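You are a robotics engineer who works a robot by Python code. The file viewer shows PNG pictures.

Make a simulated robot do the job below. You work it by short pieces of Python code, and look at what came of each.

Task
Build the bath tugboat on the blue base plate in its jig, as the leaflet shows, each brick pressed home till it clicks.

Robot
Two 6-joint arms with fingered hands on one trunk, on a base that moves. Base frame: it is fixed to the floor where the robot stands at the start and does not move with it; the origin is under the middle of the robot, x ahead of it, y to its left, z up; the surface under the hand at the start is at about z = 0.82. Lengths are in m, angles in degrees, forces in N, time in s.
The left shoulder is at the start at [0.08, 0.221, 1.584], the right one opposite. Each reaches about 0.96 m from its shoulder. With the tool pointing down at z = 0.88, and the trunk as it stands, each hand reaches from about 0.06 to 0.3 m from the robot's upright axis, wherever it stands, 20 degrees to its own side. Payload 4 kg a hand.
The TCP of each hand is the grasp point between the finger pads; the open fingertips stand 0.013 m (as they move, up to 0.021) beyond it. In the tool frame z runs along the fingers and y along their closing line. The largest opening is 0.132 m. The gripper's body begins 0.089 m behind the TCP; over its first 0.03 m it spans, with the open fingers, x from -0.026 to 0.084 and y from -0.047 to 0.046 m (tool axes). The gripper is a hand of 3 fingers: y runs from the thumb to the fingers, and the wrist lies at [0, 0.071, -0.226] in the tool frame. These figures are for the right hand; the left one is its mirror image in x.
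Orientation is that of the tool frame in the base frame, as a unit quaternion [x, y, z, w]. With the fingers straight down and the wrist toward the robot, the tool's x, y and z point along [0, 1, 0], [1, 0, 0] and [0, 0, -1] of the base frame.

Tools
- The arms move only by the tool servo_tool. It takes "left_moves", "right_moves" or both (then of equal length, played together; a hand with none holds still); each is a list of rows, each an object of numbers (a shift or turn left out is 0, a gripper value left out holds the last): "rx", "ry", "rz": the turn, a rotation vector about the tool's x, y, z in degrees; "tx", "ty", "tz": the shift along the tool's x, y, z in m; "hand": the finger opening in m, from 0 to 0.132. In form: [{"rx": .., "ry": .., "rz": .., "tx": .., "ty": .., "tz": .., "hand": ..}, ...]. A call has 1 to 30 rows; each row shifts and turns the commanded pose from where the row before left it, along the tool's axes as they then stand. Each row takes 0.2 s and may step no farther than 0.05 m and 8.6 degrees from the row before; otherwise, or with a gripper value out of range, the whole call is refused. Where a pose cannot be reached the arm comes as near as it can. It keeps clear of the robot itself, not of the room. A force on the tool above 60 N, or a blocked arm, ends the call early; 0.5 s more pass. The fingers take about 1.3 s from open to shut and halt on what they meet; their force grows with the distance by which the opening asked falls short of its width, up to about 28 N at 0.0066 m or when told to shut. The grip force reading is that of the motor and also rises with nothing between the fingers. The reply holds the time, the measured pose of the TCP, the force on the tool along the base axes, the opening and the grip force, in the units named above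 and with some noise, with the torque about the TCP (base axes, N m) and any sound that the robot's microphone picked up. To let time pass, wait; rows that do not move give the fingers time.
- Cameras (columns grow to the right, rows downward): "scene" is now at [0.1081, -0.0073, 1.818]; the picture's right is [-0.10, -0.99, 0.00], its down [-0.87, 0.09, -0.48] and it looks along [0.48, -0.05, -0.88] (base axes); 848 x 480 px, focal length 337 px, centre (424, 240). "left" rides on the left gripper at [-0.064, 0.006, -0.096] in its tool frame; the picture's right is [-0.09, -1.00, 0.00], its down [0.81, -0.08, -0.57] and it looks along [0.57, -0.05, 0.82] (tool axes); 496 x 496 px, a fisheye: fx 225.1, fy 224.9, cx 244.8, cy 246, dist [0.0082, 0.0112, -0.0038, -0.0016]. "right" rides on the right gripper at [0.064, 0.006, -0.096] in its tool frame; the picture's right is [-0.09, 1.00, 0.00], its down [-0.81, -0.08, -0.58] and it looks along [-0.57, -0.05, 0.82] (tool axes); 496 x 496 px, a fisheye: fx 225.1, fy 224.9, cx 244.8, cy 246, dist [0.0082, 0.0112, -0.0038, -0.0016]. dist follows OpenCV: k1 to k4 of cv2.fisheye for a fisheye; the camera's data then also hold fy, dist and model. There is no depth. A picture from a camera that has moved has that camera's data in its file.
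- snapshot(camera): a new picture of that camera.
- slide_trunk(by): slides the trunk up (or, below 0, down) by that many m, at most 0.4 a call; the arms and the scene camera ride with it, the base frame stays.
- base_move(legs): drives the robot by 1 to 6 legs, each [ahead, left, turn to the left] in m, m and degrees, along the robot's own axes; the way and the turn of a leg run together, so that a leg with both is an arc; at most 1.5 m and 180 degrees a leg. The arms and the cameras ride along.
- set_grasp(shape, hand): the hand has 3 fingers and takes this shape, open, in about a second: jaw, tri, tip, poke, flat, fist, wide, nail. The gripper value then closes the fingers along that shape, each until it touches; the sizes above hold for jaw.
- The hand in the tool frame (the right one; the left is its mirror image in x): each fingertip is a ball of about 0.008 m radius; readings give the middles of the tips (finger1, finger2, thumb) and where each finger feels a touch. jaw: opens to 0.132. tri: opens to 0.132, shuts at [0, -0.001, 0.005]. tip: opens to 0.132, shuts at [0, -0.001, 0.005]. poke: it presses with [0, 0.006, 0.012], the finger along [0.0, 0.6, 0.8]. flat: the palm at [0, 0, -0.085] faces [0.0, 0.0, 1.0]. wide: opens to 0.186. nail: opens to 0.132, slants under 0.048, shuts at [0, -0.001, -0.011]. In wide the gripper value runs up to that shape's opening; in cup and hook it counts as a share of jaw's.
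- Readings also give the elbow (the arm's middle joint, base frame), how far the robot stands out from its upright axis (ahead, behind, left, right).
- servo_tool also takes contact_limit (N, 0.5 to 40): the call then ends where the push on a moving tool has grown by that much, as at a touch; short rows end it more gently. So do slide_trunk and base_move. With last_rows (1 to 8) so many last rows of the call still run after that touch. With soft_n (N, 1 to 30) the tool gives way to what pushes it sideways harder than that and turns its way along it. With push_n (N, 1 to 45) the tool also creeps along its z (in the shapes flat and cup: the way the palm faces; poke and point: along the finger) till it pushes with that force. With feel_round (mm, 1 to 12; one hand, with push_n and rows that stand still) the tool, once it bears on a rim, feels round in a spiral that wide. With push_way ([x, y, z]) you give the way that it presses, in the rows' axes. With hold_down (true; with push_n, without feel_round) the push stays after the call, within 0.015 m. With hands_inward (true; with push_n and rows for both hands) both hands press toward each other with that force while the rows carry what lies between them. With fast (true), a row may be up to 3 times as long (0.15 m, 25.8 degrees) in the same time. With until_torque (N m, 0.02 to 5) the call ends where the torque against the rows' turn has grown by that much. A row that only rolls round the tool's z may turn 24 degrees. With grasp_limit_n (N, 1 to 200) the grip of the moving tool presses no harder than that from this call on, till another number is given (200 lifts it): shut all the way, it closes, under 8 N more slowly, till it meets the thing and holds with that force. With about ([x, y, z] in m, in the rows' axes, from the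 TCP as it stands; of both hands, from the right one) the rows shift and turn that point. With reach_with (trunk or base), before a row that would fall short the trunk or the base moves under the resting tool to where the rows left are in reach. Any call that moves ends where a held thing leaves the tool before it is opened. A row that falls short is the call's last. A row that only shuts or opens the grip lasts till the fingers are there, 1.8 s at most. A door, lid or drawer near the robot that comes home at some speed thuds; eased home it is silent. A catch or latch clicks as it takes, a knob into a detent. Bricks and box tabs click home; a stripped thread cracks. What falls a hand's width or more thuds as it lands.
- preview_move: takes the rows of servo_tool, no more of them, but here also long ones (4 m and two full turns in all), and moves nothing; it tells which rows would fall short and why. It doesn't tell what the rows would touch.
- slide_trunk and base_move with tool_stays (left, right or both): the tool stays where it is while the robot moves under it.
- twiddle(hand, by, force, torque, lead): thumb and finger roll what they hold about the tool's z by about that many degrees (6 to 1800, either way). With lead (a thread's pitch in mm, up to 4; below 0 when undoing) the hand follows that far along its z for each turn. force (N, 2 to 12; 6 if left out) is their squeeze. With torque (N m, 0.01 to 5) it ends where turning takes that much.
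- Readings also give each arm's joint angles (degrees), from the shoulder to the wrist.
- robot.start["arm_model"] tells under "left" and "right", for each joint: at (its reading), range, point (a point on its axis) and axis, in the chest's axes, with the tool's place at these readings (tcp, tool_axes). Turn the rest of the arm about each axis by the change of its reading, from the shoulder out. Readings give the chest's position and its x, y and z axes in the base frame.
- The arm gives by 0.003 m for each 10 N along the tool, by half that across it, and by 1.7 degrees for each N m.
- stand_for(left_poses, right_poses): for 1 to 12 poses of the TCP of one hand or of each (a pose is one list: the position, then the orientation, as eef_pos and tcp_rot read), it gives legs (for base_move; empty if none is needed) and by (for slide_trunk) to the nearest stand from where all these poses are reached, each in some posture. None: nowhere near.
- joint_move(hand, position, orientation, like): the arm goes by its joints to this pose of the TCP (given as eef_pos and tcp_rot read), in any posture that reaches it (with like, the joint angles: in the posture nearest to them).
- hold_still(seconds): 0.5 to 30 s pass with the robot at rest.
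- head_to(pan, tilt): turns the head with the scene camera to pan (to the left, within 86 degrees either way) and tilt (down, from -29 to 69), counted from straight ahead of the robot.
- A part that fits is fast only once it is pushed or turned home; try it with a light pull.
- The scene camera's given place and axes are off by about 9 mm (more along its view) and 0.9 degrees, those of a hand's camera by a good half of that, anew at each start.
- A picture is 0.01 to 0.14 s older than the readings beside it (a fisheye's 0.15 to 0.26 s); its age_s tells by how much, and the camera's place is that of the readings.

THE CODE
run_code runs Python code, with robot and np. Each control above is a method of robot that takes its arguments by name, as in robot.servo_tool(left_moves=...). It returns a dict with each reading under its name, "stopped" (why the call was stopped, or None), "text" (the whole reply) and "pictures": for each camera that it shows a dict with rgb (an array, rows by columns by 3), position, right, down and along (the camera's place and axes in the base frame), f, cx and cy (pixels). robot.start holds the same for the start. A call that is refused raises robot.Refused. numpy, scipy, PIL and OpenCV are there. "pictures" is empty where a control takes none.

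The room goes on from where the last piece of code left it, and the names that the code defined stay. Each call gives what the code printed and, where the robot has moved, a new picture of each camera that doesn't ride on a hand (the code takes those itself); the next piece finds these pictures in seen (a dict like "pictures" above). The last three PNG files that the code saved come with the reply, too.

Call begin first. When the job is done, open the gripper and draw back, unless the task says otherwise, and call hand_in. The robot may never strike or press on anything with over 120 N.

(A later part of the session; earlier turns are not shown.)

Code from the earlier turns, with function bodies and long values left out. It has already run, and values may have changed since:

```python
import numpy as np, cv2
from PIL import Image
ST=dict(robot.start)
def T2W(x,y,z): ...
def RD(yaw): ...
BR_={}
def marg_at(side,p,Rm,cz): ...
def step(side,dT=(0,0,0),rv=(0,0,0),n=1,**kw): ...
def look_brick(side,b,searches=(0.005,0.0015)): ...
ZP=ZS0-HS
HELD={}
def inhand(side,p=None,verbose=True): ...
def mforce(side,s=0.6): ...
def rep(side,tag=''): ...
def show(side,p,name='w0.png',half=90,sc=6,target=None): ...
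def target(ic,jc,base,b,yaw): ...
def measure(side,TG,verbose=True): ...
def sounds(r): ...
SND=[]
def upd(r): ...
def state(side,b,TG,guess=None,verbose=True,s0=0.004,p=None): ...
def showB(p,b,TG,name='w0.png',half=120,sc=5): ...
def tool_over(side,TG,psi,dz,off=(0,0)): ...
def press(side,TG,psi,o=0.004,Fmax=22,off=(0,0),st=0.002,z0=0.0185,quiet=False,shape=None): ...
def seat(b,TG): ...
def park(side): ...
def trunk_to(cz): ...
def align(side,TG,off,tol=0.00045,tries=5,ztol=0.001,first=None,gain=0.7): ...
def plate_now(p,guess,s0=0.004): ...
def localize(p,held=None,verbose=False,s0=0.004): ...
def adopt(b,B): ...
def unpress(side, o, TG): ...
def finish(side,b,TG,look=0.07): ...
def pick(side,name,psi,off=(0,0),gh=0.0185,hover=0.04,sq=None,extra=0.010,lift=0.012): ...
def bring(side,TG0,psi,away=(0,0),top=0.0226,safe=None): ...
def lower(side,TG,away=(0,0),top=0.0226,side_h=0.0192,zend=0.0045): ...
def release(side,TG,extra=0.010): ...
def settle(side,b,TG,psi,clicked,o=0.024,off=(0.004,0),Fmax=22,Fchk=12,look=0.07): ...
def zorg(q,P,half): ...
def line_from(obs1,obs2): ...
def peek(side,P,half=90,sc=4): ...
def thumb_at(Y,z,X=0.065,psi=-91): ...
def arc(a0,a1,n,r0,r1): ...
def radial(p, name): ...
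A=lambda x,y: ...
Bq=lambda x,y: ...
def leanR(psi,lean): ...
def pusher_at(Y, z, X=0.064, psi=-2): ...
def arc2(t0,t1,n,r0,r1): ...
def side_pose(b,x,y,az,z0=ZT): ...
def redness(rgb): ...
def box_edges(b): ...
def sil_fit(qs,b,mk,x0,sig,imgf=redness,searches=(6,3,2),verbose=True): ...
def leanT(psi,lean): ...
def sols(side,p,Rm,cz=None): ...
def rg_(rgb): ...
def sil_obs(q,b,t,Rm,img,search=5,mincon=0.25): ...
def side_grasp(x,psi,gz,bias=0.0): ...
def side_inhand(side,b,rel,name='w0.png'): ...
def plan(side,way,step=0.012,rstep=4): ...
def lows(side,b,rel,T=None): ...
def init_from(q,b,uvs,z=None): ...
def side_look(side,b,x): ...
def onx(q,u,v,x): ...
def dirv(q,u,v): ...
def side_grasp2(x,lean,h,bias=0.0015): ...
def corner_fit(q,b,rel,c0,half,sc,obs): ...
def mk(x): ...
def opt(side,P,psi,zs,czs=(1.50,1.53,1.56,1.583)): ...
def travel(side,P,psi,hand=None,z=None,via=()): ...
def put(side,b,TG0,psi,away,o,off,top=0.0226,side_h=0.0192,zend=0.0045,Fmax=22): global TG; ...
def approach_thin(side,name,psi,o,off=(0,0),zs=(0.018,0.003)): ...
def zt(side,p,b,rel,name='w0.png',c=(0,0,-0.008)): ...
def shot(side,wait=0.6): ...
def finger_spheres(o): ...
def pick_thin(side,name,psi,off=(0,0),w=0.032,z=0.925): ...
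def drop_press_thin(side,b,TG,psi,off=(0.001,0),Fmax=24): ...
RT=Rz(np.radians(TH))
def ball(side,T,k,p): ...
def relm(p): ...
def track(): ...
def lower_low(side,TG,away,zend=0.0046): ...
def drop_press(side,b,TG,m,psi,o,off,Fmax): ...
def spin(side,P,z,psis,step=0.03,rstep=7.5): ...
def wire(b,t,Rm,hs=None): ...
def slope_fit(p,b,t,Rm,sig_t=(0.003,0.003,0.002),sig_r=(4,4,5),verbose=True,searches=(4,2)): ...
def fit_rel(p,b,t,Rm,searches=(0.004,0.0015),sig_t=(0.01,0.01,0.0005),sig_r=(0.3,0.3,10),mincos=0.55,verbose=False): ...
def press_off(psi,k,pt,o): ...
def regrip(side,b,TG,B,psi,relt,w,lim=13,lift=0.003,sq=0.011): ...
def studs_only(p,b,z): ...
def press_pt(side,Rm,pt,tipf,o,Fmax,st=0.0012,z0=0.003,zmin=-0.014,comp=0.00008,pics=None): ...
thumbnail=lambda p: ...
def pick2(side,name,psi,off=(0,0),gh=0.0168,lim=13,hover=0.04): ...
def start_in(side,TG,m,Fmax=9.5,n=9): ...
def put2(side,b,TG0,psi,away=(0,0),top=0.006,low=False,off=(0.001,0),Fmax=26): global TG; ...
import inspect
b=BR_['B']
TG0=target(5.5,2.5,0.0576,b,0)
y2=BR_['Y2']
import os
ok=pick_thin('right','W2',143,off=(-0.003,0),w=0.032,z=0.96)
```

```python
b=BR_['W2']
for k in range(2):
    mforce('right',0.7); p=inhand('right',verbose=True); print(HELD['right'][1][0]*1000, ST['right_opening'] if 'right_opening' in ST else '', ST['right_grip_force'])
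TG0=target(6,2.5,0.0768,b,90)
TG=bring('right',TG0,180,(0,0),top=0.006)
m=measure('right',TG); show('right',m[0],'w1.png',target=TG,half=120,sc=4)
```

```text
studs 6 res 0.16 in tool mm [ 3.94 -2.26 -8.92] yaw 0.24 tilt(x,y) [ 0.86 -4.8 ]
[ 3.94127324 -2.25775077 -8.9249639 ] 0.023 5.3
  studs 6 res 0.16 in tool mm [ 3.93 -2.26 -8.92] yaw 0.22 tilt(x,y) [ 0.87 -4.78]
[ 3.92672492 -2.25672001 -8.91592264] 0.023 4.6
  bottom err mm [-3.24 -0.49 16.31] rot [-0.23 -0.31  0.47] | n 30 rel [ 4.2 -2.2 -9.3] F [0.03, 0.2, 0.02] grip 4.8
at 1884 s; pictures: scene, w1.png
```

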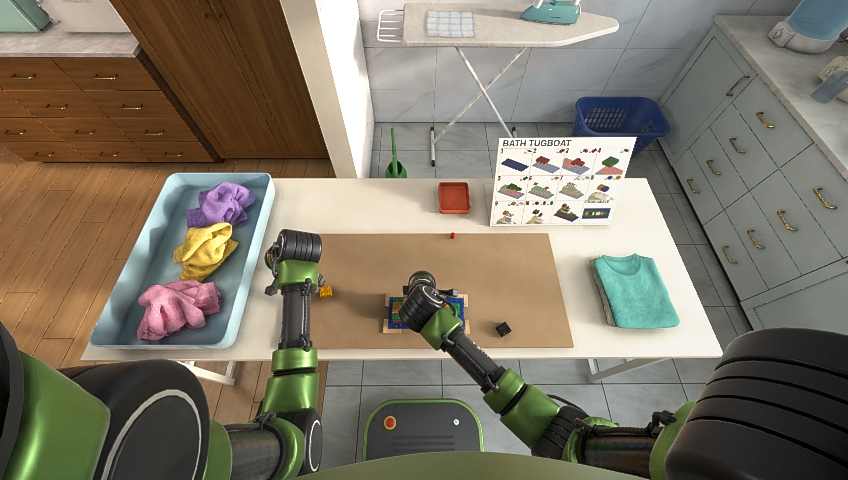

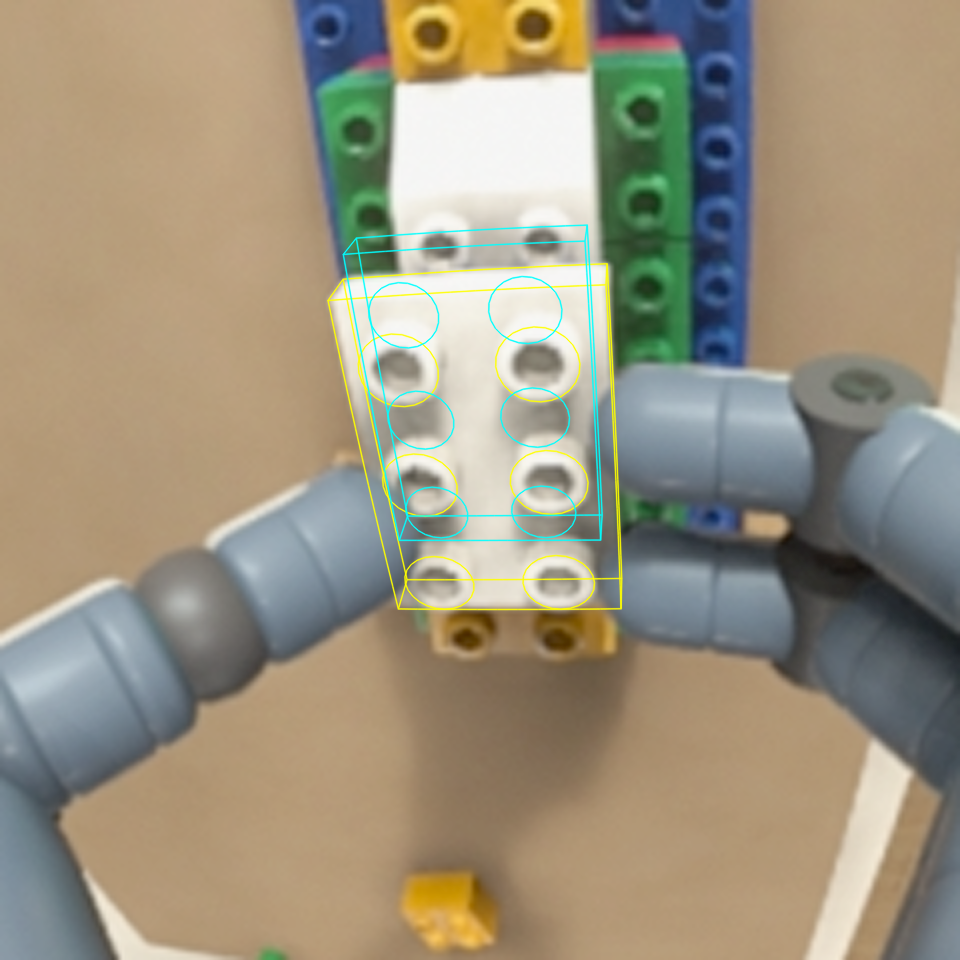

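```python
m=lower('right',TG,(0,0),zend=0.005); show('right',m[0],'w1.png',target=TG,half=120,sc=4)
```

```text
bottom err mm [-3.34 -0.77 16.41] rot [-0.37 -0.27  0.47] | n 30 rel [ 4.3 -2.2 -9.5] F [0.18, -0.15, -0.14] grip 4.7
  bottom err mm [ 0.96  0.06 12.93] rot [-0.45 -0.24 -0.11] | n 30 rel [ 4.3 -2.2 -9.6] F [-0.44, 0.34, -0.08] grip 4.8
  bottom err mm [-0.08 -0.48 12.34] rot [-0.45 -0.4  -0.13] | n 31 rel [ 4.4 -2.2 -9.6] F [0.05, -0.03, -0.26] grip 5.3
  bottom err mm [0.82 0.14 6.21] rot [-0.47 -0.37 -0.1 ] | n 32 rel [ 4.3 -2.2 -9.5] F [-0.35, 0.1, -0.11] grip 4.9
  bottom err mm [-0.41  0.51  5.55] rot [-0.52 -0.41 -0.09] | n 32 rel [ 4.3 -2.2 -9.5] F [-0.14, -0.03, 0.04] grip 5.4
  bottom err mm [-0.44 -0.15  4.98] rot [-0.53 -0.49 -0.12] | n 32 rel [ 4.3 -2.2 -9.6] F [0.19, -0.12, -0.35] grip 4.8
at 1890 s; pictures: scene, w1.png
```

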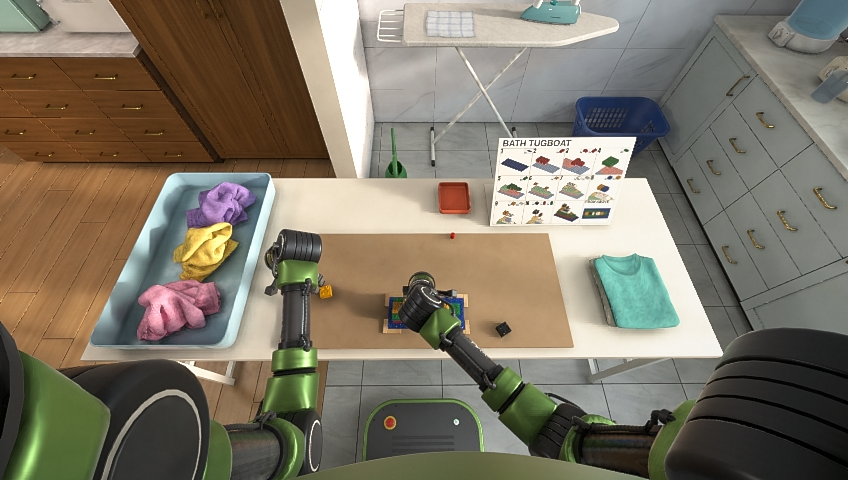

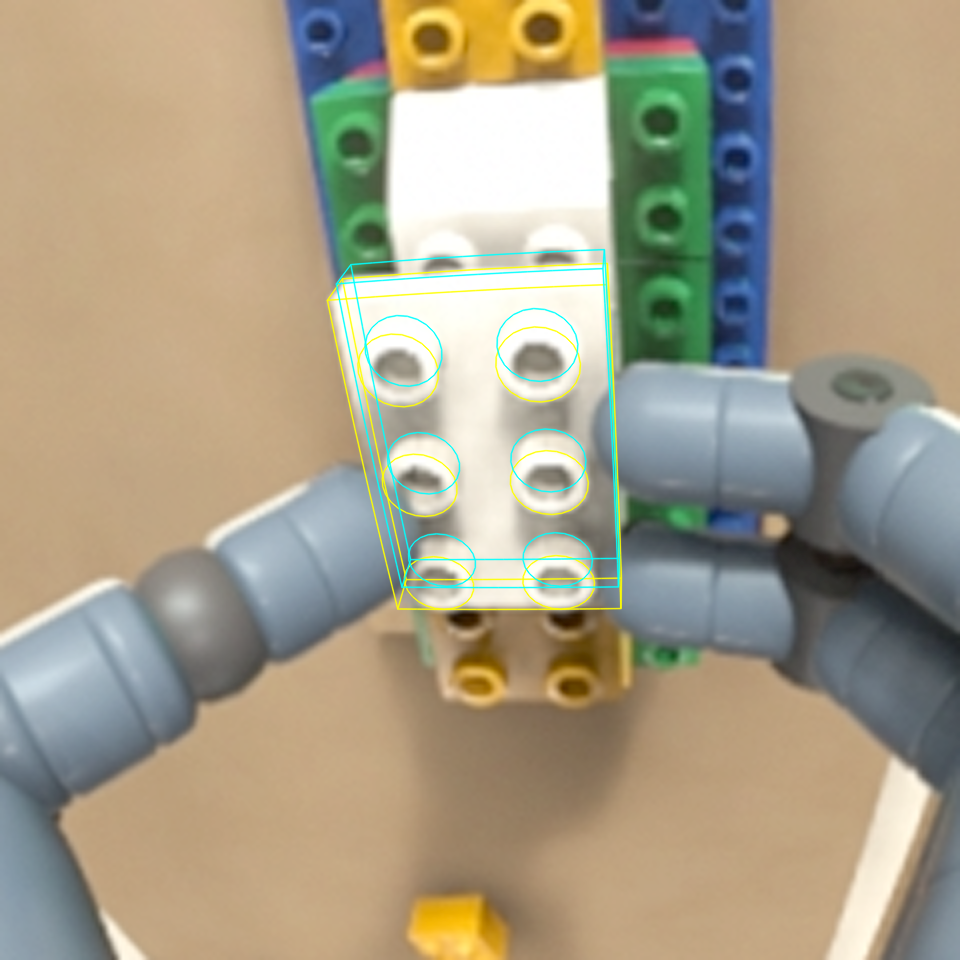

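```python
n0=len(SND)
for k in range(8):
    F=RT.T@np.array(ST['right_mean force']); lat=-m[2][:2]*0.5 if F[2]<1.0 else np.where(np.abs(F[:2])>0.8,F[:2],0)*0.0001
    step('right',(lat[0],lat[1],-0.0008)); m=measure('right',TG); F=RT.T@np.array(ST['right_mean force'])
    if F[2]>6 or len(SND)>n0 or m[2][2]<0.002 or HELD['right'][1][0][2]<-0.012 or np.abs(m[2][:2]).max()>0.0012: break
show('right',m[0],'w1.png',target=TG,half=120,sc=4)
```

```text
bottom err mm [ 0.02 -0.02  3.91] rot [ 0.12 -0.67 -0.07] | n 32 rel [ 4.4 -2.4 -9.5] F [1.16, -0.59, 1.7] grip 5.3
  bottom err mm [ 0.05 -0.03  3.8 ] rot [ 0.27 -0.63  0.07] | n 32 rel [ 4.4 -2.  -9.4] F [-2.04, -0.02, 2.0] grip 5.2
  bottom err mm [0.07 0.05 3.57] rot [ 0.27 -0.56 -0.  ] | n 32 rel [ 4.4 -2.1 -9.4] F [-0.73, -0.82, 3.75] grip 5.0
  bottom err mm [0.11 0.07 3.55] rot [ 0.32 -0.76 -0.12] | n 32 rel [ 4.3 -2.1 -9.4] F [-1.0, 0.09, 3.87] grip 4.5
  bottom err mm [0.19 0.15 3.33] rot [ 0.77 -1.11 -0.05] | n 32 rel [ 4.3 -2.1 -9.5] F [-0.86, 0.24, 4.29] grip 5.2
  bottom err mm [0.22 0.04 3.41] rot [ 1.03 -1.46 -0.17] | n 32 rel [ 4.4 -2.1 -9.9] F [-1.81, 0.1, 6.08] grip 5.2
at 1897 s; pictures: scene, w1.png
```

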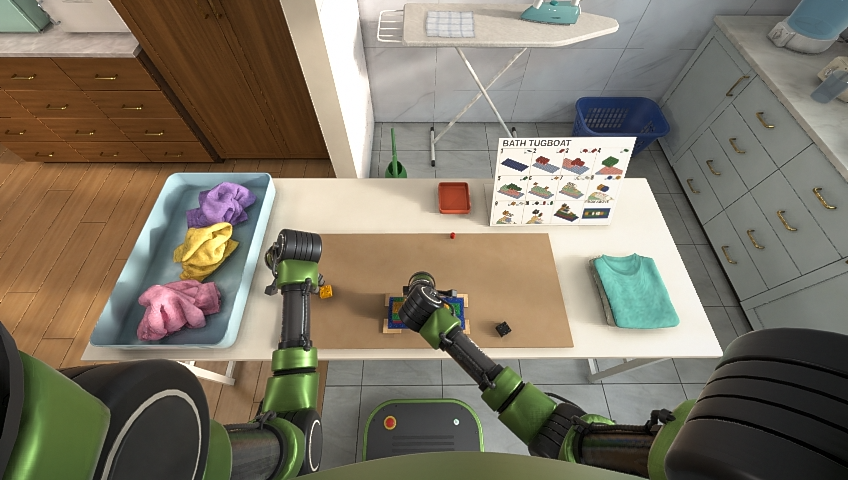

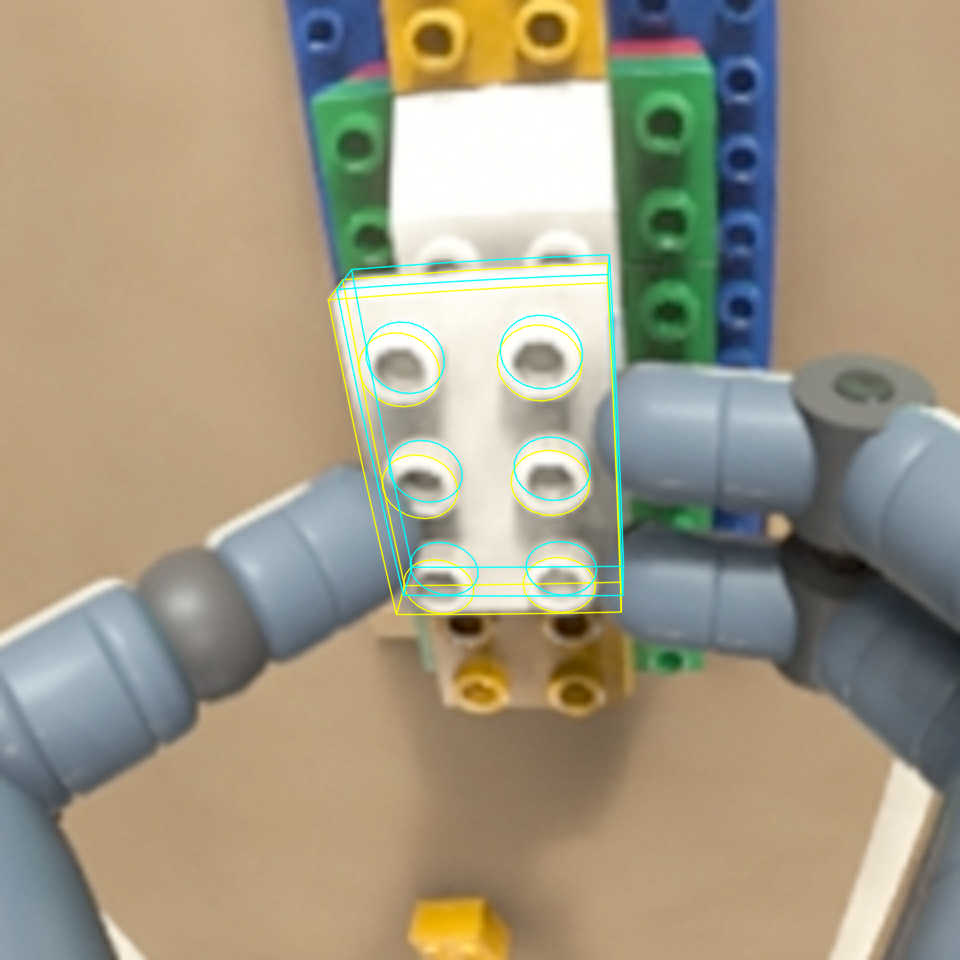

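```python
step('right',(0,0,0.0012),n=2); m=measure('right',TG)
drop_press_thin('right',b,TG,180,off=(0.001,0.008),Fmax=24); print(SND[-2:])
```

```text
bottom err mm [0.17 0.06 3.38] rot [ 0.98 -1.51 -0.17] | n 32 rel [ 4.4 -2.2 -9.8] F [0.5, 0.71, 3.34] grip 4.2
  W2 top err mm [-0.03 -0.17  3.44] rot [ 1.04 -0.68 -0.09] | studs 6 res 0.07 nloc 32
False
  z over studs 17.7 F [ 0.34 -0.15 -0.25] tips z [6.8 5.2 4.3]
  z over studs 17.0 F [0.77 0.31 2.43] tips z [4.8 5.3 4.8]
  z over studs 15.1 F [-0.71 -0.09  5.73] tips z [4.8 5.3 4.8]
  z over studs 15.2 F [-0.48 -2.02  7.04] tips z [4.8 5.3 4.8]
  z over studs 15.0 F [-0.94 -3.2  11.08] tips z [4.8 5.3 4.3]
  z over studs 15.0 F [-2.97 -3.14 14.9 ] tips z [4.8 5.3 4.3]
  SOUND ['heard: click']
  z over studs 14.5 F [-2.42 -3.75 18.71] tips z [5.4 5.  4.8]
  W2 top err mm [ 0.08 -0.1   0.49] rot [ 0.32 -0.02 -0.09] | studs 6 res 0.07 nloc 33
  plate offset mm [1.2 1.1 0.3]
clicked True
[(1848.1, ['heard: click']), (1914.3, ['heard: click'])]
at 1919 s; pictures: scene, w0.png
```

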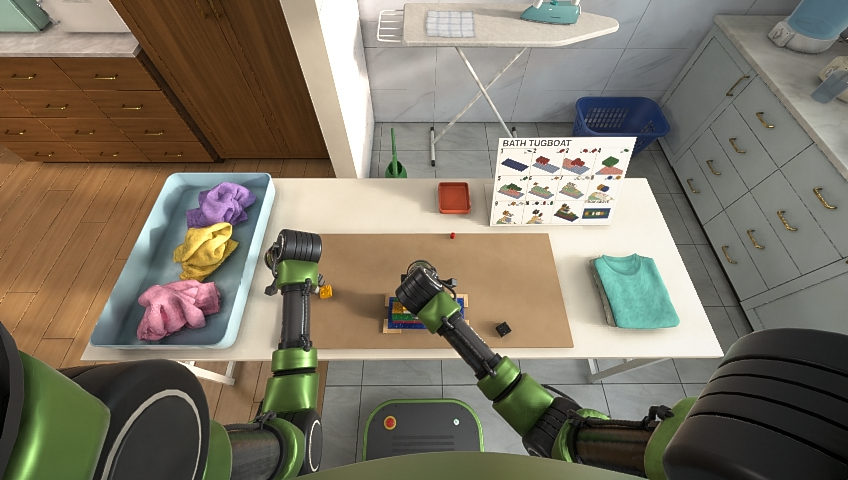

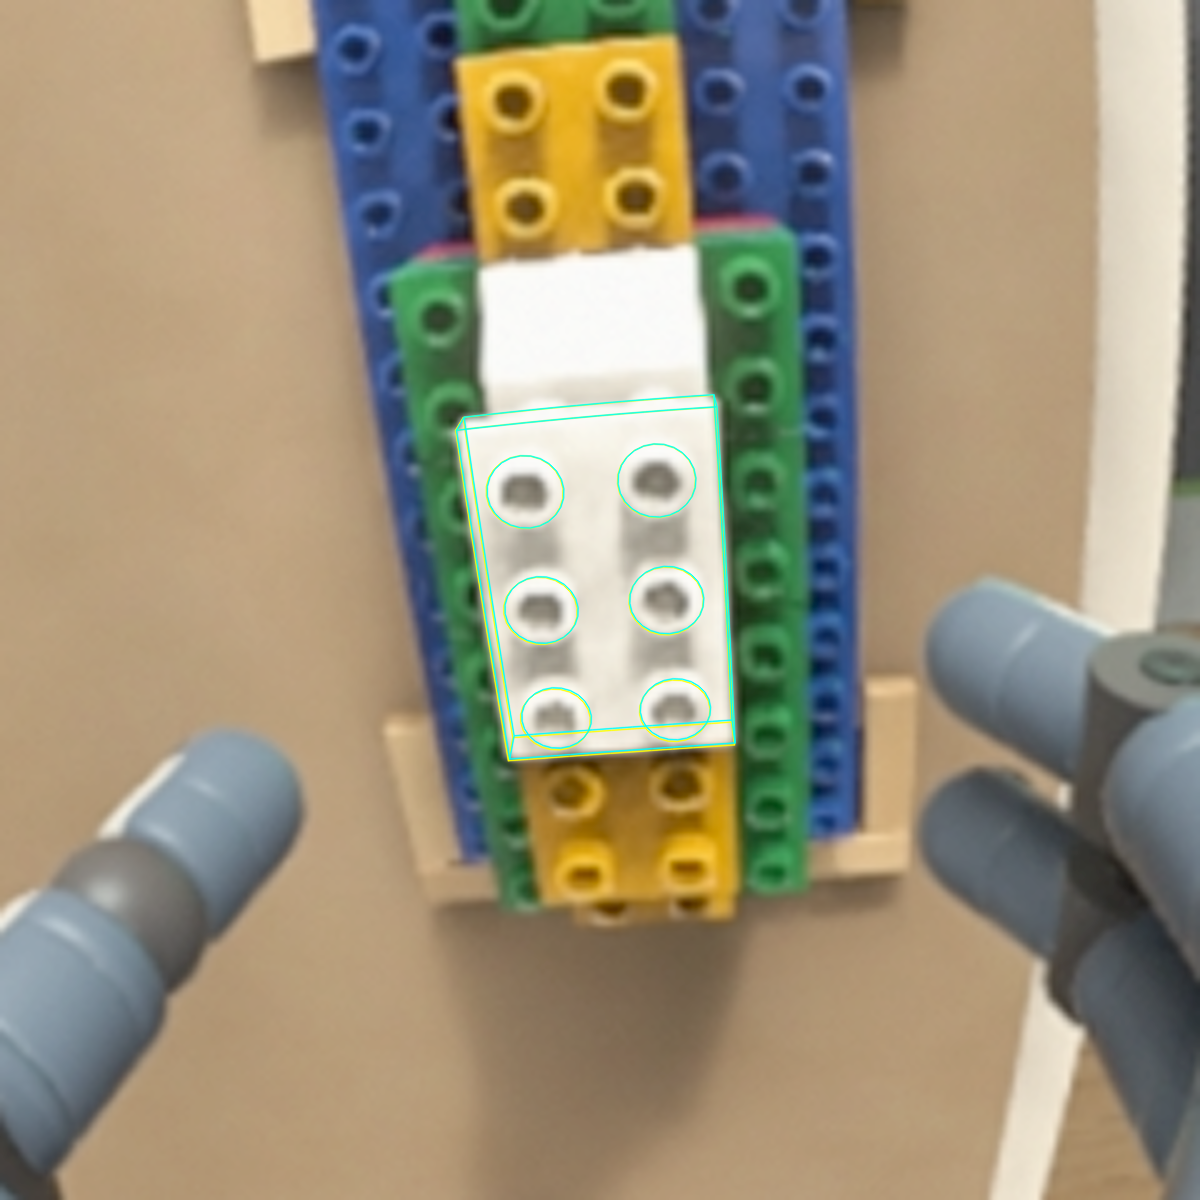

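```python
travel('right',(0.02,-0.29),135,z=0.99)
b=BR_['Y1']; travel('left',(b['x'],b['y']),-75,0.042,z=0.93)
p=pick2('left','Y1',-75,off=(0,0)); show('left',p); print(HELD['left'][1][0]*1000, ST['left_grip_force'])
```

```text
rows 10 min margin 35 max dq 6 q4 min 99 end [   5.  -12.    0.  110.  -27.  -69. -136.]
rows 5 min margin 19 max dq 8 q4 min 81 end [  1.   7.   0.  81. -39. -96. -78.]
clearance (np.float64(0.12191573235602546), 'Lg')
  studs 4 res 0.04 in tool mm [ 0.51  2.1  34.82] yaw 0.84 tilt(x,y) [0.2  0.06]
  studs 4 res 0.12 in tool mm [ 0.55 -0.91 13.59] yaw -0.10 tilt(x,y) [0.11 0.06]
  studs 4 res 0.14 in tool mm [ 0.33 -0.97 -6.1 ] yaw -0.20 tilt(x,y) [0.09 0.01]
  studs 4 res 0.09 in tool mm [-0.24 -0.26 -5.52] yaw 0.09 tilt(x,y) [-0.27  0.01]
grasp error mm [-0.21 -0.26  0.28] zseen 0.8555
held z 0.8636 F [0.12 0.17 0.01] open 0.0287 grip 13.0 tips [[-13.0, 21.0, 4.9], [12.0, 22.4, 5.4], [-0.3, -22.2, 3.5]] touch [[-0.0108, 0.017, 0.0052], [0.0114, 0.0167, 0.0045], [0.0002, -0.0169, 0.0038]]
  studs 4 res 0.08 in tool mm [ 0.08 -0.07 -5.63] yaw 0.27 tilt(x,y) [-0.84  1.64]
[ 0.08171868 -0.07427253 -5.62894206] 12.9
at 1933 s; pictures: scene, w0.png
```

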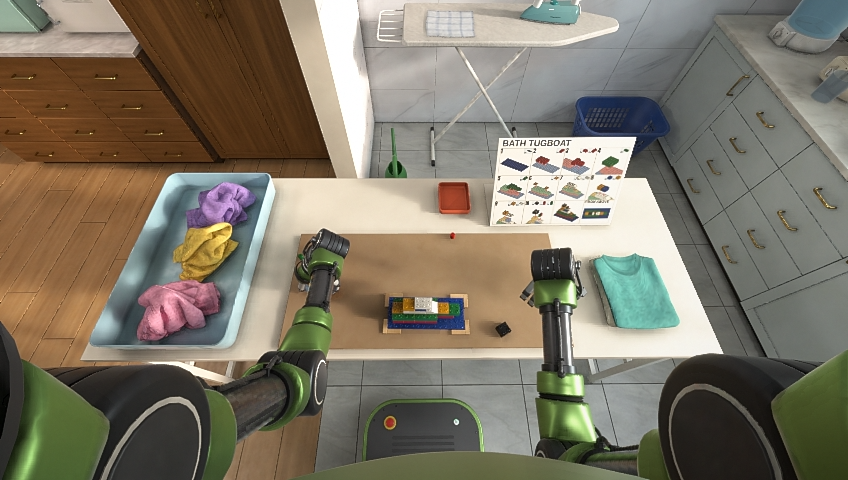

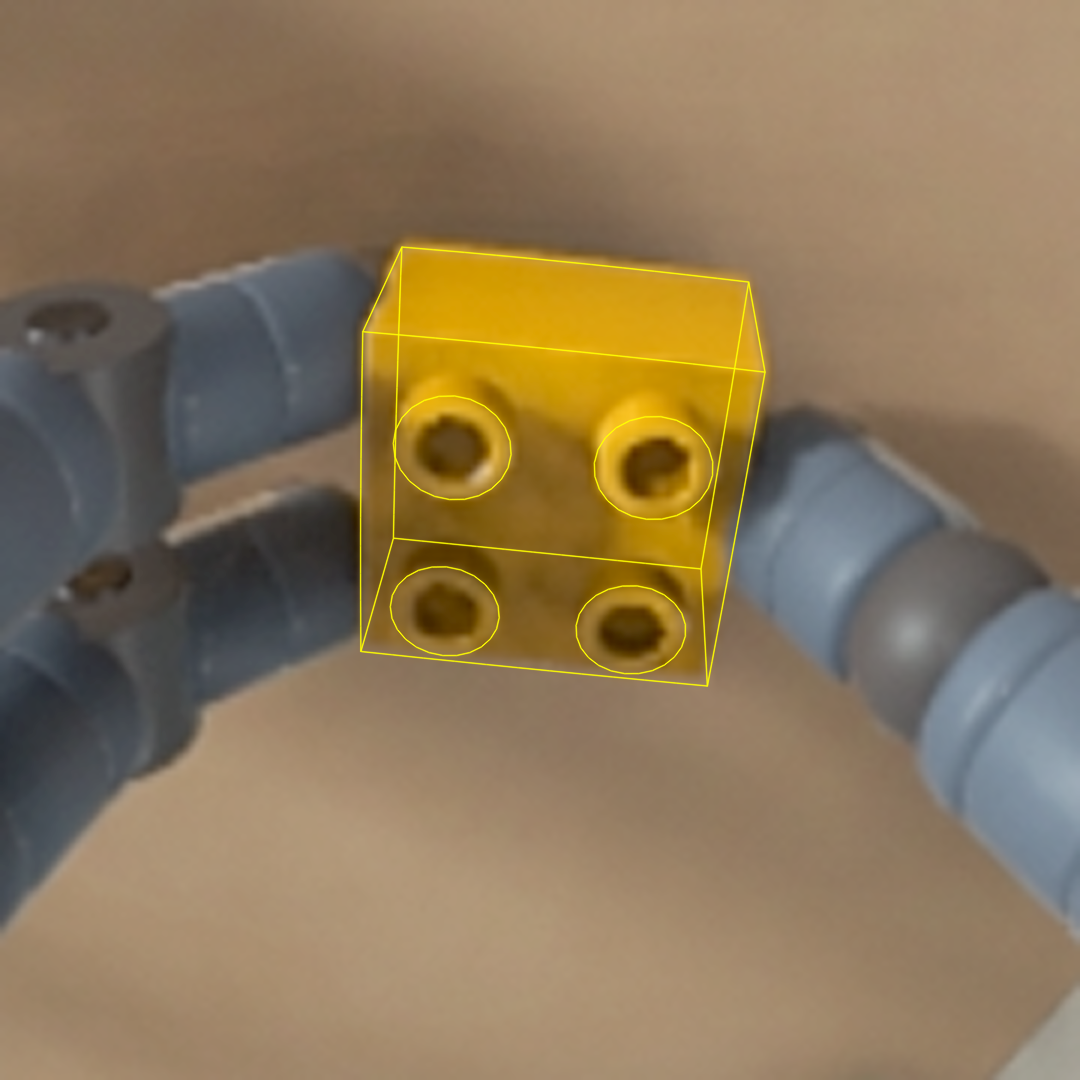

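```python
travel('left',(0.04,0.2),-140,z=0.975)
TG0=target(3.5,2.5,0.0768,b,0)
ok=put2('left',b,TG0,180,away=(0,1),top=0.011,low=True,off=(0.001,0),Fmax=26); print(ok,SND[-2:])
```

```text
rows 13 min margin 13 max dq 6 q4 min 67 end [ -13.   -7.    0.  104.  -32.  -72. -125.]
  bottom err mm [-0.81  1.79 22.3 ] rot [-0.2   0.35 -0.23] | n 29 rel [-0.  -0.2 -6.1] F [-0.03, -0.14, -0.01] grip 13.0
  bottom err mm [-0.35  2.57 13.65] rot [-0.12  0.32 -0.19] | n 26 rel [-0.1 -0.2 -6.3] F [0.05, -0.23, -0.32] grip 13.6
  bottom err mm [-0.43  2.31 12.92] rot [-0.06  0.42 -0.25] | n 23 rel [-0.2 -0.2 -6.3] F [0.1, -0.3, -0.2] grip 12.8
  bottom err mm [-0.5   0.91 13.27] rot [ 0.01  0.4  -0.23] | n 24 rel [-0.2 -0.2 -6.4] F [-0.23, 0.07, 0.44] grip 12.7
  bottom err mm [0.51 1.51 7.79] rot [-0.45  1.8  -0.21] | n 23 rel [-0.3 -1.  -6.3] F [-0.31, 0.12, -0.1] grip 13.1
  bottom err mm [0.54 0.94 8.45] rot [-0.48  0.46 -0.25] | n 26 rel [-0.2 -1.  -6.2] F [-0.02, 0.18, -0.08] grip 13.3
  bottom err mm [-0.86  1.82  4.76] rot [ 0.56  0.1  -0.08] | n 21 rel [-0.1 -0.7 -6. ] F [0.23, 0.12, 0.03] grip 13.0
  bottom err mm [-0.74  1.57  5.5 ] rot [ 0.77 -0.08 -0.12] | n 23 rel [-0.1 -0.7 -6. ] F [-0.04, 0.11, -0.06] grip 12.7
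  bottom err mm [0.25 0.03 4.94] rot [ 0.26  0.04 -0.06] | n 24 rel [-0.1 -0.7 -6. ] F [0.17, -0.15, -0.08] grip 13.4
  bottom err mm [ 0.28 -0.33  4.27] rot [ 0.22  0.05 -0.08] | n 23 rel [-0.1 -0.7 -6. ] F [-0.03, 0.21, 0.09] grip 12.8
  bottom err mm [0.39 0.32 3.94] rot [ 0.01 -0.32 -0.03] | n 24 rel [-0.2 -0.7 -6.2] F [0.24, -0.14, -0.24] grip 12.6
  bottom err mm [ 0.02 -0.45  3.16] rot [-0.38  0.02  0.02] | n 23 rel [-0.  -0.4 -6.3] F [-0.23, -0.52, 1.79] grip 13.3
  bottom err mm [-0.06 -0.54  2.86] rot [-0.86 -0.25  0.01] | n 21 rel [-0.  -0.3 -6.3] F [1.49, -1.31, 3.52] grip 12.3
  bottom err mm [-0.04 -0.56  2.82] rot [-0.94 -0.25 -0.01] | n 21 rel [-0.  -0.3 -6.3] F [0.81, -1.11, 3.47] grip 13.1
  bottom err mm [-0.2  -0.58  2.49] rot [-0.43  0.09 -0.14] | n 24 rel [ 0.1 -0.1 -6.4] F [-0.11, -0.54, 5.79] grip 12.9
  bottom err mm [ 0.08 -0.61  2.44] rot [ 0.13 -0.65 -0.23] | n 24 rel [ 0.1  0.  -6.6] F [-0.77, 1.4, 8.26] grip 12.9
  bottom err mm [ 0.14 -0.3   2.6 ] rot [ 0.51 -0.99 -0.14] | n 24 rel [-0.1 -0.1 -6.9] F [-0.03, 1.8, 8.2] grip 12.9
  bottom err mm [ 0.07 -0.52  2.29] rot [ 0.19 -0.9  -0.28] | n 24 rel [ 0.1  0.1 -7. ] F [-0.66, 0.07, 10.03] grip 12.5
  Y1 top err mm [-0.39 -0.64  2.16] rot [ 0.2  -0.71 -0.09] | studs 4 res 0.10 nloc 24
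click so far False
  SOUND ['heard: click']
  press: click True F [-1.91, 0.06, 13.08] tips [[-11.7, 8.8, 4.4], [12.4, 9.2, 5.1], [-0.7, -12.0, 4.7]]
  Y1 top err mm [0.14 0.01 0.33] rot [0.22 0.04 0.45] | studs 4 res 0.08 nloc 30
  plate offset mm [2.2 1.4 0.3]
  ==> Y1 clicked
True [(1914.3, ['heard: click']), (1971.5, ['heard: click'])]
at 1976 s; pictures: scene, w1.png, w0.png
```

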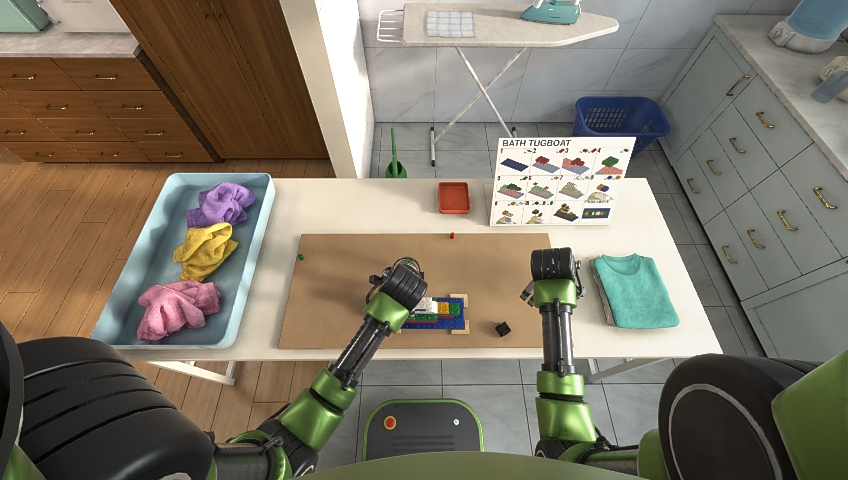

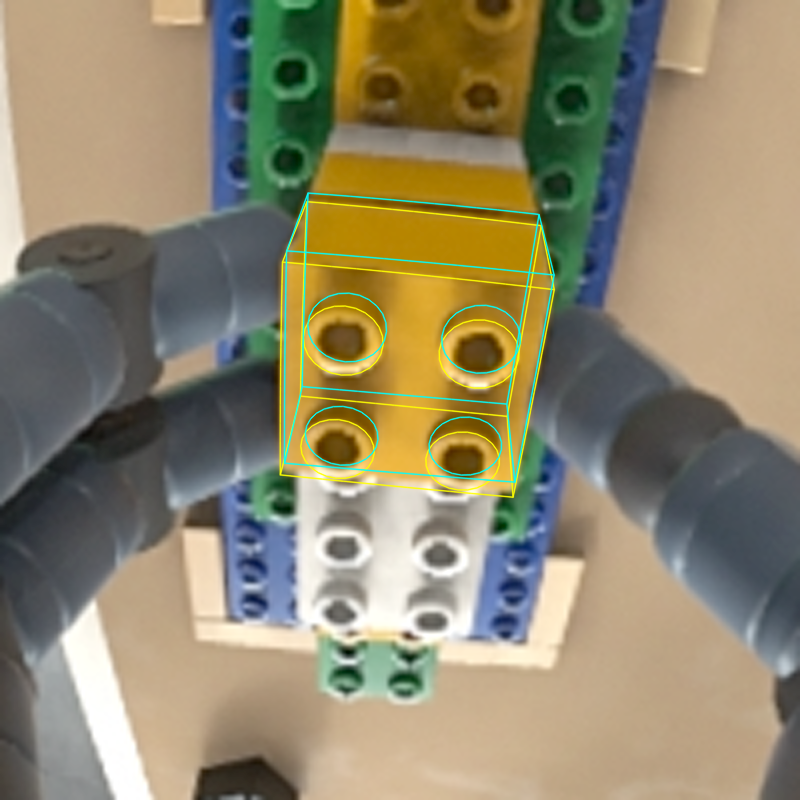

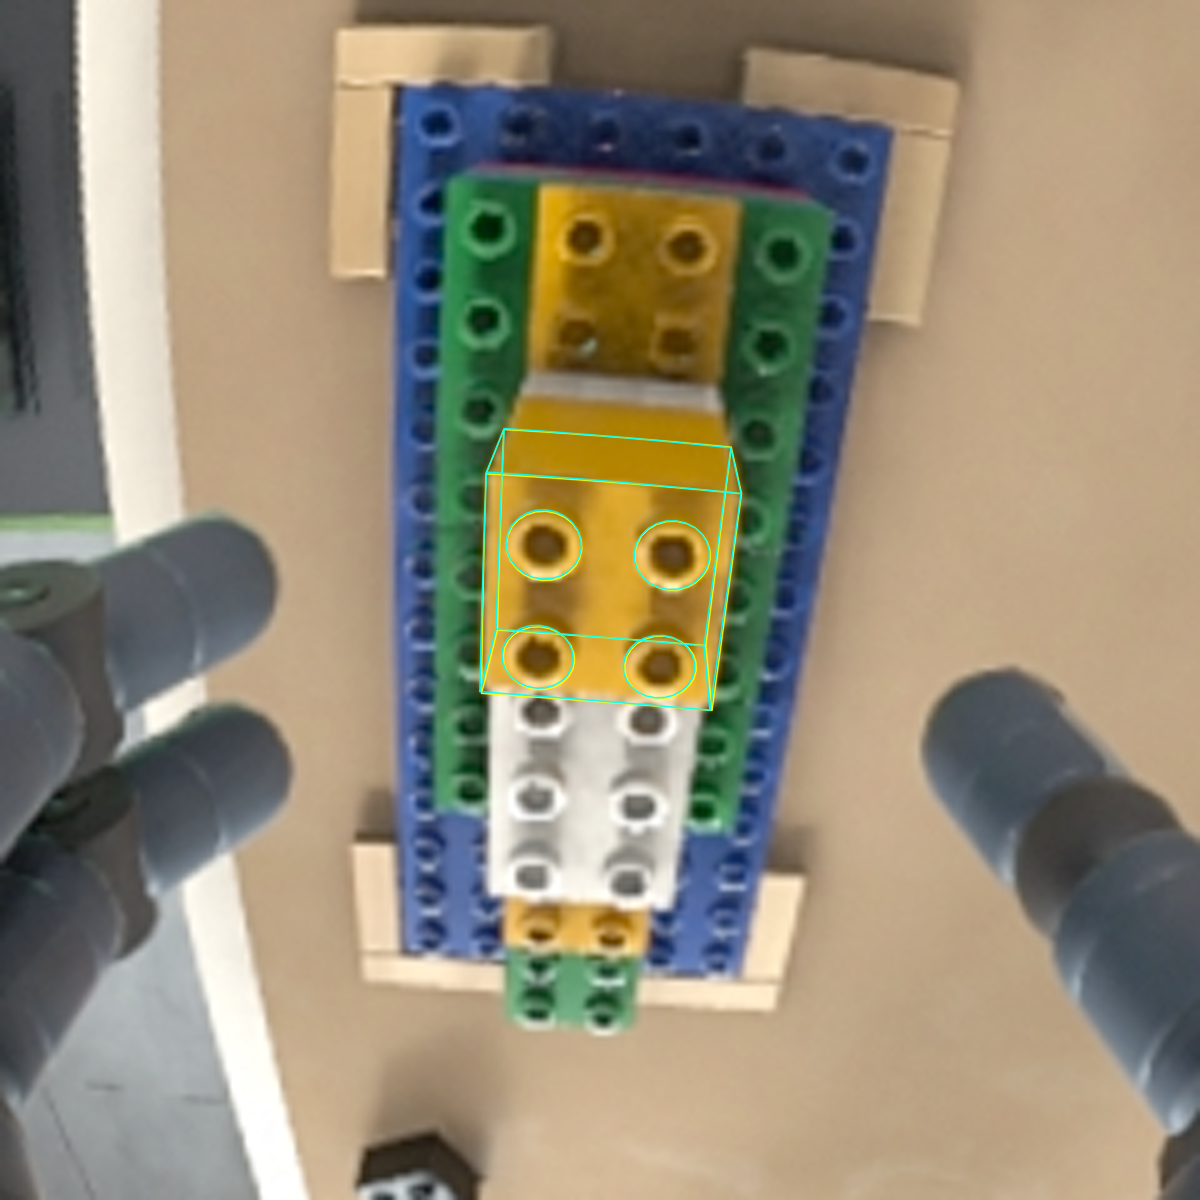

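```python
travel('left',(0.03,0.33),-110,z=1.0)
```

```text
rows 11 min margin 26 max dq 4 q4 min 105 end [   6.   -4.    0.  105.  -35.  -82. -118.]
at 1979 s; pictures: scene
```

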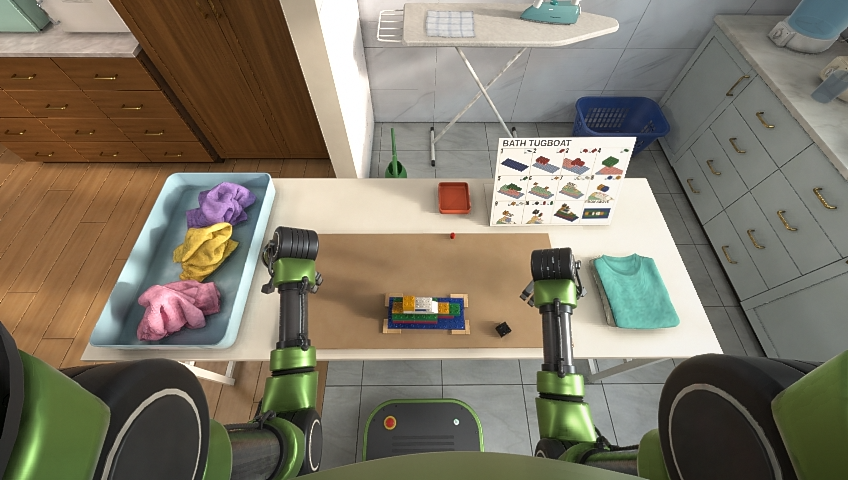

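```python
zp=ZP+0.0832+0.022
for side,X,ps in [('left',-0.008,-114),('left',-0.008,114),('right',0.008,180),('right',0.008,-66),('right',0.008,66),('left',-0.008,180)]:
    print(side,ps,[marg_at(side,T2W(X,0.008,zp),RD(ps),cz) for cz in (1.50,1.54,1.575)])
for ps in (135,150,165,180,195): print('Lr',ps,[marg_at('right',T2W(0.266,-0.087,0.852),RD(ps),cz) for cz in (1.47,1.50,1.53)])
for ps in (-60,-75,-90,-114,-130): print('Lg',ps,[marg_at('left',T2W(0.18,0.403,0.852),RD(ps),cz) for cz in (1.47,1.50,1.53)])
```

```text
left -114 [(np.float64(3.611209918151914), array([ -43.2774886 ,    5.2498382 ,    0.        ,   97.59241546,
        -41.07022807, -111.38879008,  -84.43020327])), (np.float64(8.650229215081737), array([ -43.27063223,    4.88801268,    0.        ,   91.35262551,
        -39.60867038, -106.34977078,  -79.92096491])), (np.float64(13.229101290532427), array([ -43.26463402,    5.16193857,    0.        ,   85.18202159,
        -38.67642077, -101.77089871,  -76.08948057]))]
left 114 [(np.float64(32.80646154800377), array([-27.03024214,  -5.77617162,   0.        , 109.8417374 ,
        25.60137259, -73.0268738 , 139.19353845])), (np.float64(35.94568924182215), array([-27.02418074,  -6.25939363,   0.        , 103.63708597,
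        26.67658141, -67.02401709, 136.05431076])), (np.float64(38.91801029107654), array([-27.01887857,  -6.10011156,   0.        ,  97.64389332,
        27.96129573, -61.84194449, 133.08198971]))]
right 180 [(np.float64(32.55890700336806), array([ -38.69439484,   -3.73076188,    0.        ,  107.73765238,
        -25.5581549 ,  -72.84700138, -139.441093  ])), (np.float64(35.67697760632262), array([ -38.68895727,   -4.20744639,    0.        ,  101.54569569,
        -26.63292917,  -66.85423012, -136.32302239])), (np.float64(38.642975342821046), array([ -38.68420077,   -4.04372599,    0.        ,   95.54150858,
        -27.92235707,  -61.65980159, -133.35702466]))]
right -66 [(np.float64(14.82505839568141), array([ -22.52757742,    3.98297462,    0.        ,   99.13642987,
         40.74826356, -100.1749416 ,   98.1935605 ])), (np.float64(19.85347417909587), array([-22.52516546,   3.59635297,   0.        ,  92.91536206,
        40.17104634, -95.14652582,  93.8666788 ])), (np.float64(24.356145338845963), array([-22.5230556 ,   3.8450692 ,   0.        ,  86.78272106,
        39.97935332, -90.64385466,  90.07317127]))]
right 66 [(np.float64(-18.918643255615308), array([ -36.9924546 ,   14.24644339,    0.        ,   85.93103117,
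        -24.72548816, -133.91864326,  -39.75220629])), (np.float64(-12.831193788447422), array([ -36.98857005,   14.17010547,    0.        ,   79.36969926,
        -22.42765021, -127.83119379,  -36.24717938])), (np.float64(-7.171444804116476), array([ -36.98517183,   14.75648414,    0.        ,   72.69703053,
        -20.85649645, -122.1714448 ,  -33.51178637]))]
left 180 [(np.float64(31.637682926760846), array([ -39.96511329,   -5.90554599,    0.        ,  109.95844467,
        -25.06754711,  -72.49916367, -140.36231707])), (np.float64(34.71559339565388), array([ -39.95718617,   -6.38888452,    0.        ,  103.75283154,
        -26.14667485,  -66.46229818, -137.2844066 ])), (np.float64(37.63681118702732), array([ -39.95025162,   -6.22960836,    0.        ,   97.76000032,
        -27.43484618,  -61.25056892, -134.36318881]))]
Lr 135 [(np.float64(37.09661060165724), array([ -17.20087668,   37.15393435,    0.        ,   39.0966106 ,
        -40.42380848,  -62.3909657 , -101.73040442])), (np.float64(19.90191049697287), array([-17.20004292,  43.36343051,   0.        ,  21.9019105 ,
       -45.03421554, -54.30310691, -92.97959589])), (-99, None)]
Lr 150 [(np.float64(44.61948537072838), array([ -16.15191422,   32.87134292,    0.        ,   46.61948537,
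        -35.08202884,  -55.27755639, -118.53561243])), (np.float64(33.42458975153119), array([ -16.15114646,   36.19506949,    0.        ,   35.42458975,
        -38.7656552 ,  -48.97780439, -112.54805018])), (-99, None)]
Lr 165 [(np.float64(34.432923818782), array([ -14.68664294,   30.0389921 ,    0.        ,   51.41040793,
        -26.03418218,  -48.62937024, -137.56707618])), (np.float64(38.997849290151635), array([ -14.68598552,   32.55854713,    0.        ,   41.86598626,
        -29.2386291 ,  -42.40157272, -133.00215071])), (np.float64(24.319998104801957), array([ -14.68532822,   38.05080073,    0.        ,   26.3199981 ,
        -36.17322694,  -33.91967199, -124.21363229]))]
Lr 180 [(np.float64(12.24887109245958), array([ -12.91319762,   28.44589336,    0.        ,   54.04166695,
        -12.9806535 ,  -43.98697853, -159.75112891])), (np.float64(14.712719215032052), array([ -12.9126873 ,   30.64233518,    0.        ,   45.15393468,
        -14.85071474,  -37.49066272, -157.28728078])), (np.float64(19.300799893771), array([ -12.91217708,   34.91758106,    0.        ,   32.1413093 ,
        -18.69628816,  -29.11884705, -152.69920011]))]
Lr 195 [(np.float64(-3.7704972967752326), array([-10.98837802,  28.05216584,   0.        ,  54.68527919,
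         2.73292487, -42.71309195, 175.7704973 ])), (np.float64(-3.235457836590058), array([-10.98803596,  30.17847829,   0.        ,  45.93937585,
         3.14694985, -36.10216827, 175.23545784])), (np.float64(-2.230610094901323), array([-10.98769397,  34.24071951,   0.        ,  33.36891391,
         4.00269106, -27.61022625, 174.23061009]))]
Lg -60 [(np.float64(22.877109966465184), array([ 10.93928316,  34.542561  ,   0.        ,  43.739149  ,
       -37.7260409 , -92.12289003, -68.73035887])), (np.float64(29.067871363496053), array([ 10.93896123,  38.57981627,   0.        ,  31.06787136,
       -37.84542163, -85.29469386, -63.44174459])), (-99, None)]
Lg -75 [(np.float64(29.47475851450524), array([ 10.59369584,  29.98692487,   0.        ,  51.51103238,
       -40.06356853, -85.52524149, -81.95872108])), (np.float64(34.81983292779677), array([ 10.59339346,  32.49175847,   0.        ,  41.99628079,
       -40.63334748, -80.18016707, -77.3861275 ])), (np.float64(24.585587783293235), array([ 10.59309114,  37.91893552,   0.        ,  26.58558778,
       -42.23160402, -72.68632826, -70.59443715]))]
Lg -90 [(np.float64(37.26045236766166), array([ 10.73859592,  25.97274884,   0.        ,  58.04823646,
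       -40.06775623, -77.73954763, -95.19975593])), (np.float64(42.041304227571175), array([ 10.73827012,  27.77654661,   0.        ,  49.95013217,
       -41.13980288, -72.95869577, -90.96650792])), (np.float64(37.11601829454895), array([ 10.73794438,  30.99938385,   0.        ,  39.11601829,
       -42.98530227, -67.30372513, -85.54637084]))]
Lg -114 [(np.float64(50.53538630321691), array([  12.07617239,   20.75617906,    0.        ,   66.11106061,
        -34.56617066,  -64.4646137 , -118.18726646])), (np.float64(55.22682338473534), array([  12.07570283,   22.0050508 ,    0.        ,   59.10511373,
        -36.334425  ,  -59.77317662, -114.41015499])), (np.float64(48.547088015669864), array([  12.07523335,   24.11585074,    0.        ,   50.54708802,
        -38.87100127,  -54.66231529, -109.73166566]))]
Lg -130 [(np.float64(35.69721793664078), array([  13.69016949,   18.27456631,    0.        ,   69.77434167,
        -26.3718635 ,  -56.47557127, -136.30278206])), (np.float64(38.86612453574466), array([  13.68953029,   19.33913572,    0.        ,   63.12122377,
        -28.23686596,  -51.50849272, -133.13387546])), (np.float64(42.883190884929064), array([  13.68889121,   21.13913992,    0.        ,   55.19025099,
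        -30.88407362,  -46.17320828, -129.11680912]))]
at 1979 s; pictures: none, as the robot has not moved
```

```python
travel('right',(0.15,-0.15),160,0.030,z=1.0)
trunk_to(1.495)
b=BR_['Lr']; travel('right',(b['x'],b['y']),160,0.030,z=0.905)
p,T,rel=look_brick('right',b,searches=(0.012,0.002)); print(b); zt('right',p,b,rel,c=rel[0])
Image.fromarray(cv2.resize(p['rgb'],None,fx=2,fy=2)).save('w1.png')
```

```text
rows 7 min margin 28 max dq 4 q4 min 92 end [ -12.    7.    0.   92.  -22.  -66. -144.]
rows 4 min margin 30 max dq 11 q4 min 56 end [ -15.   30.    0.   56.  -28.  -55. -134.]
  studs 1 res 0.00 in tool mm [ 1.71  0.97 50.59] yaw -19.95 tilt(x,y) [-0.06 -0.01]
{'n': 'Lr', 'nx': 1, 'ny': 1, 'kind': 'r', 'h': 0.0192, 'studs': array([[0., 0., 0.]]), 'x': np.float64(0.26590606451954224), 'y': np.float64(-0.08613302021523665), 'z': 0.8555999999999999, 'yaw': np.float64(0.0), 'on': 'mat', 'zseen': np.float64(0.85560117919545)}
at 1985 s; pictures: scene, w0.png, w1.png
```

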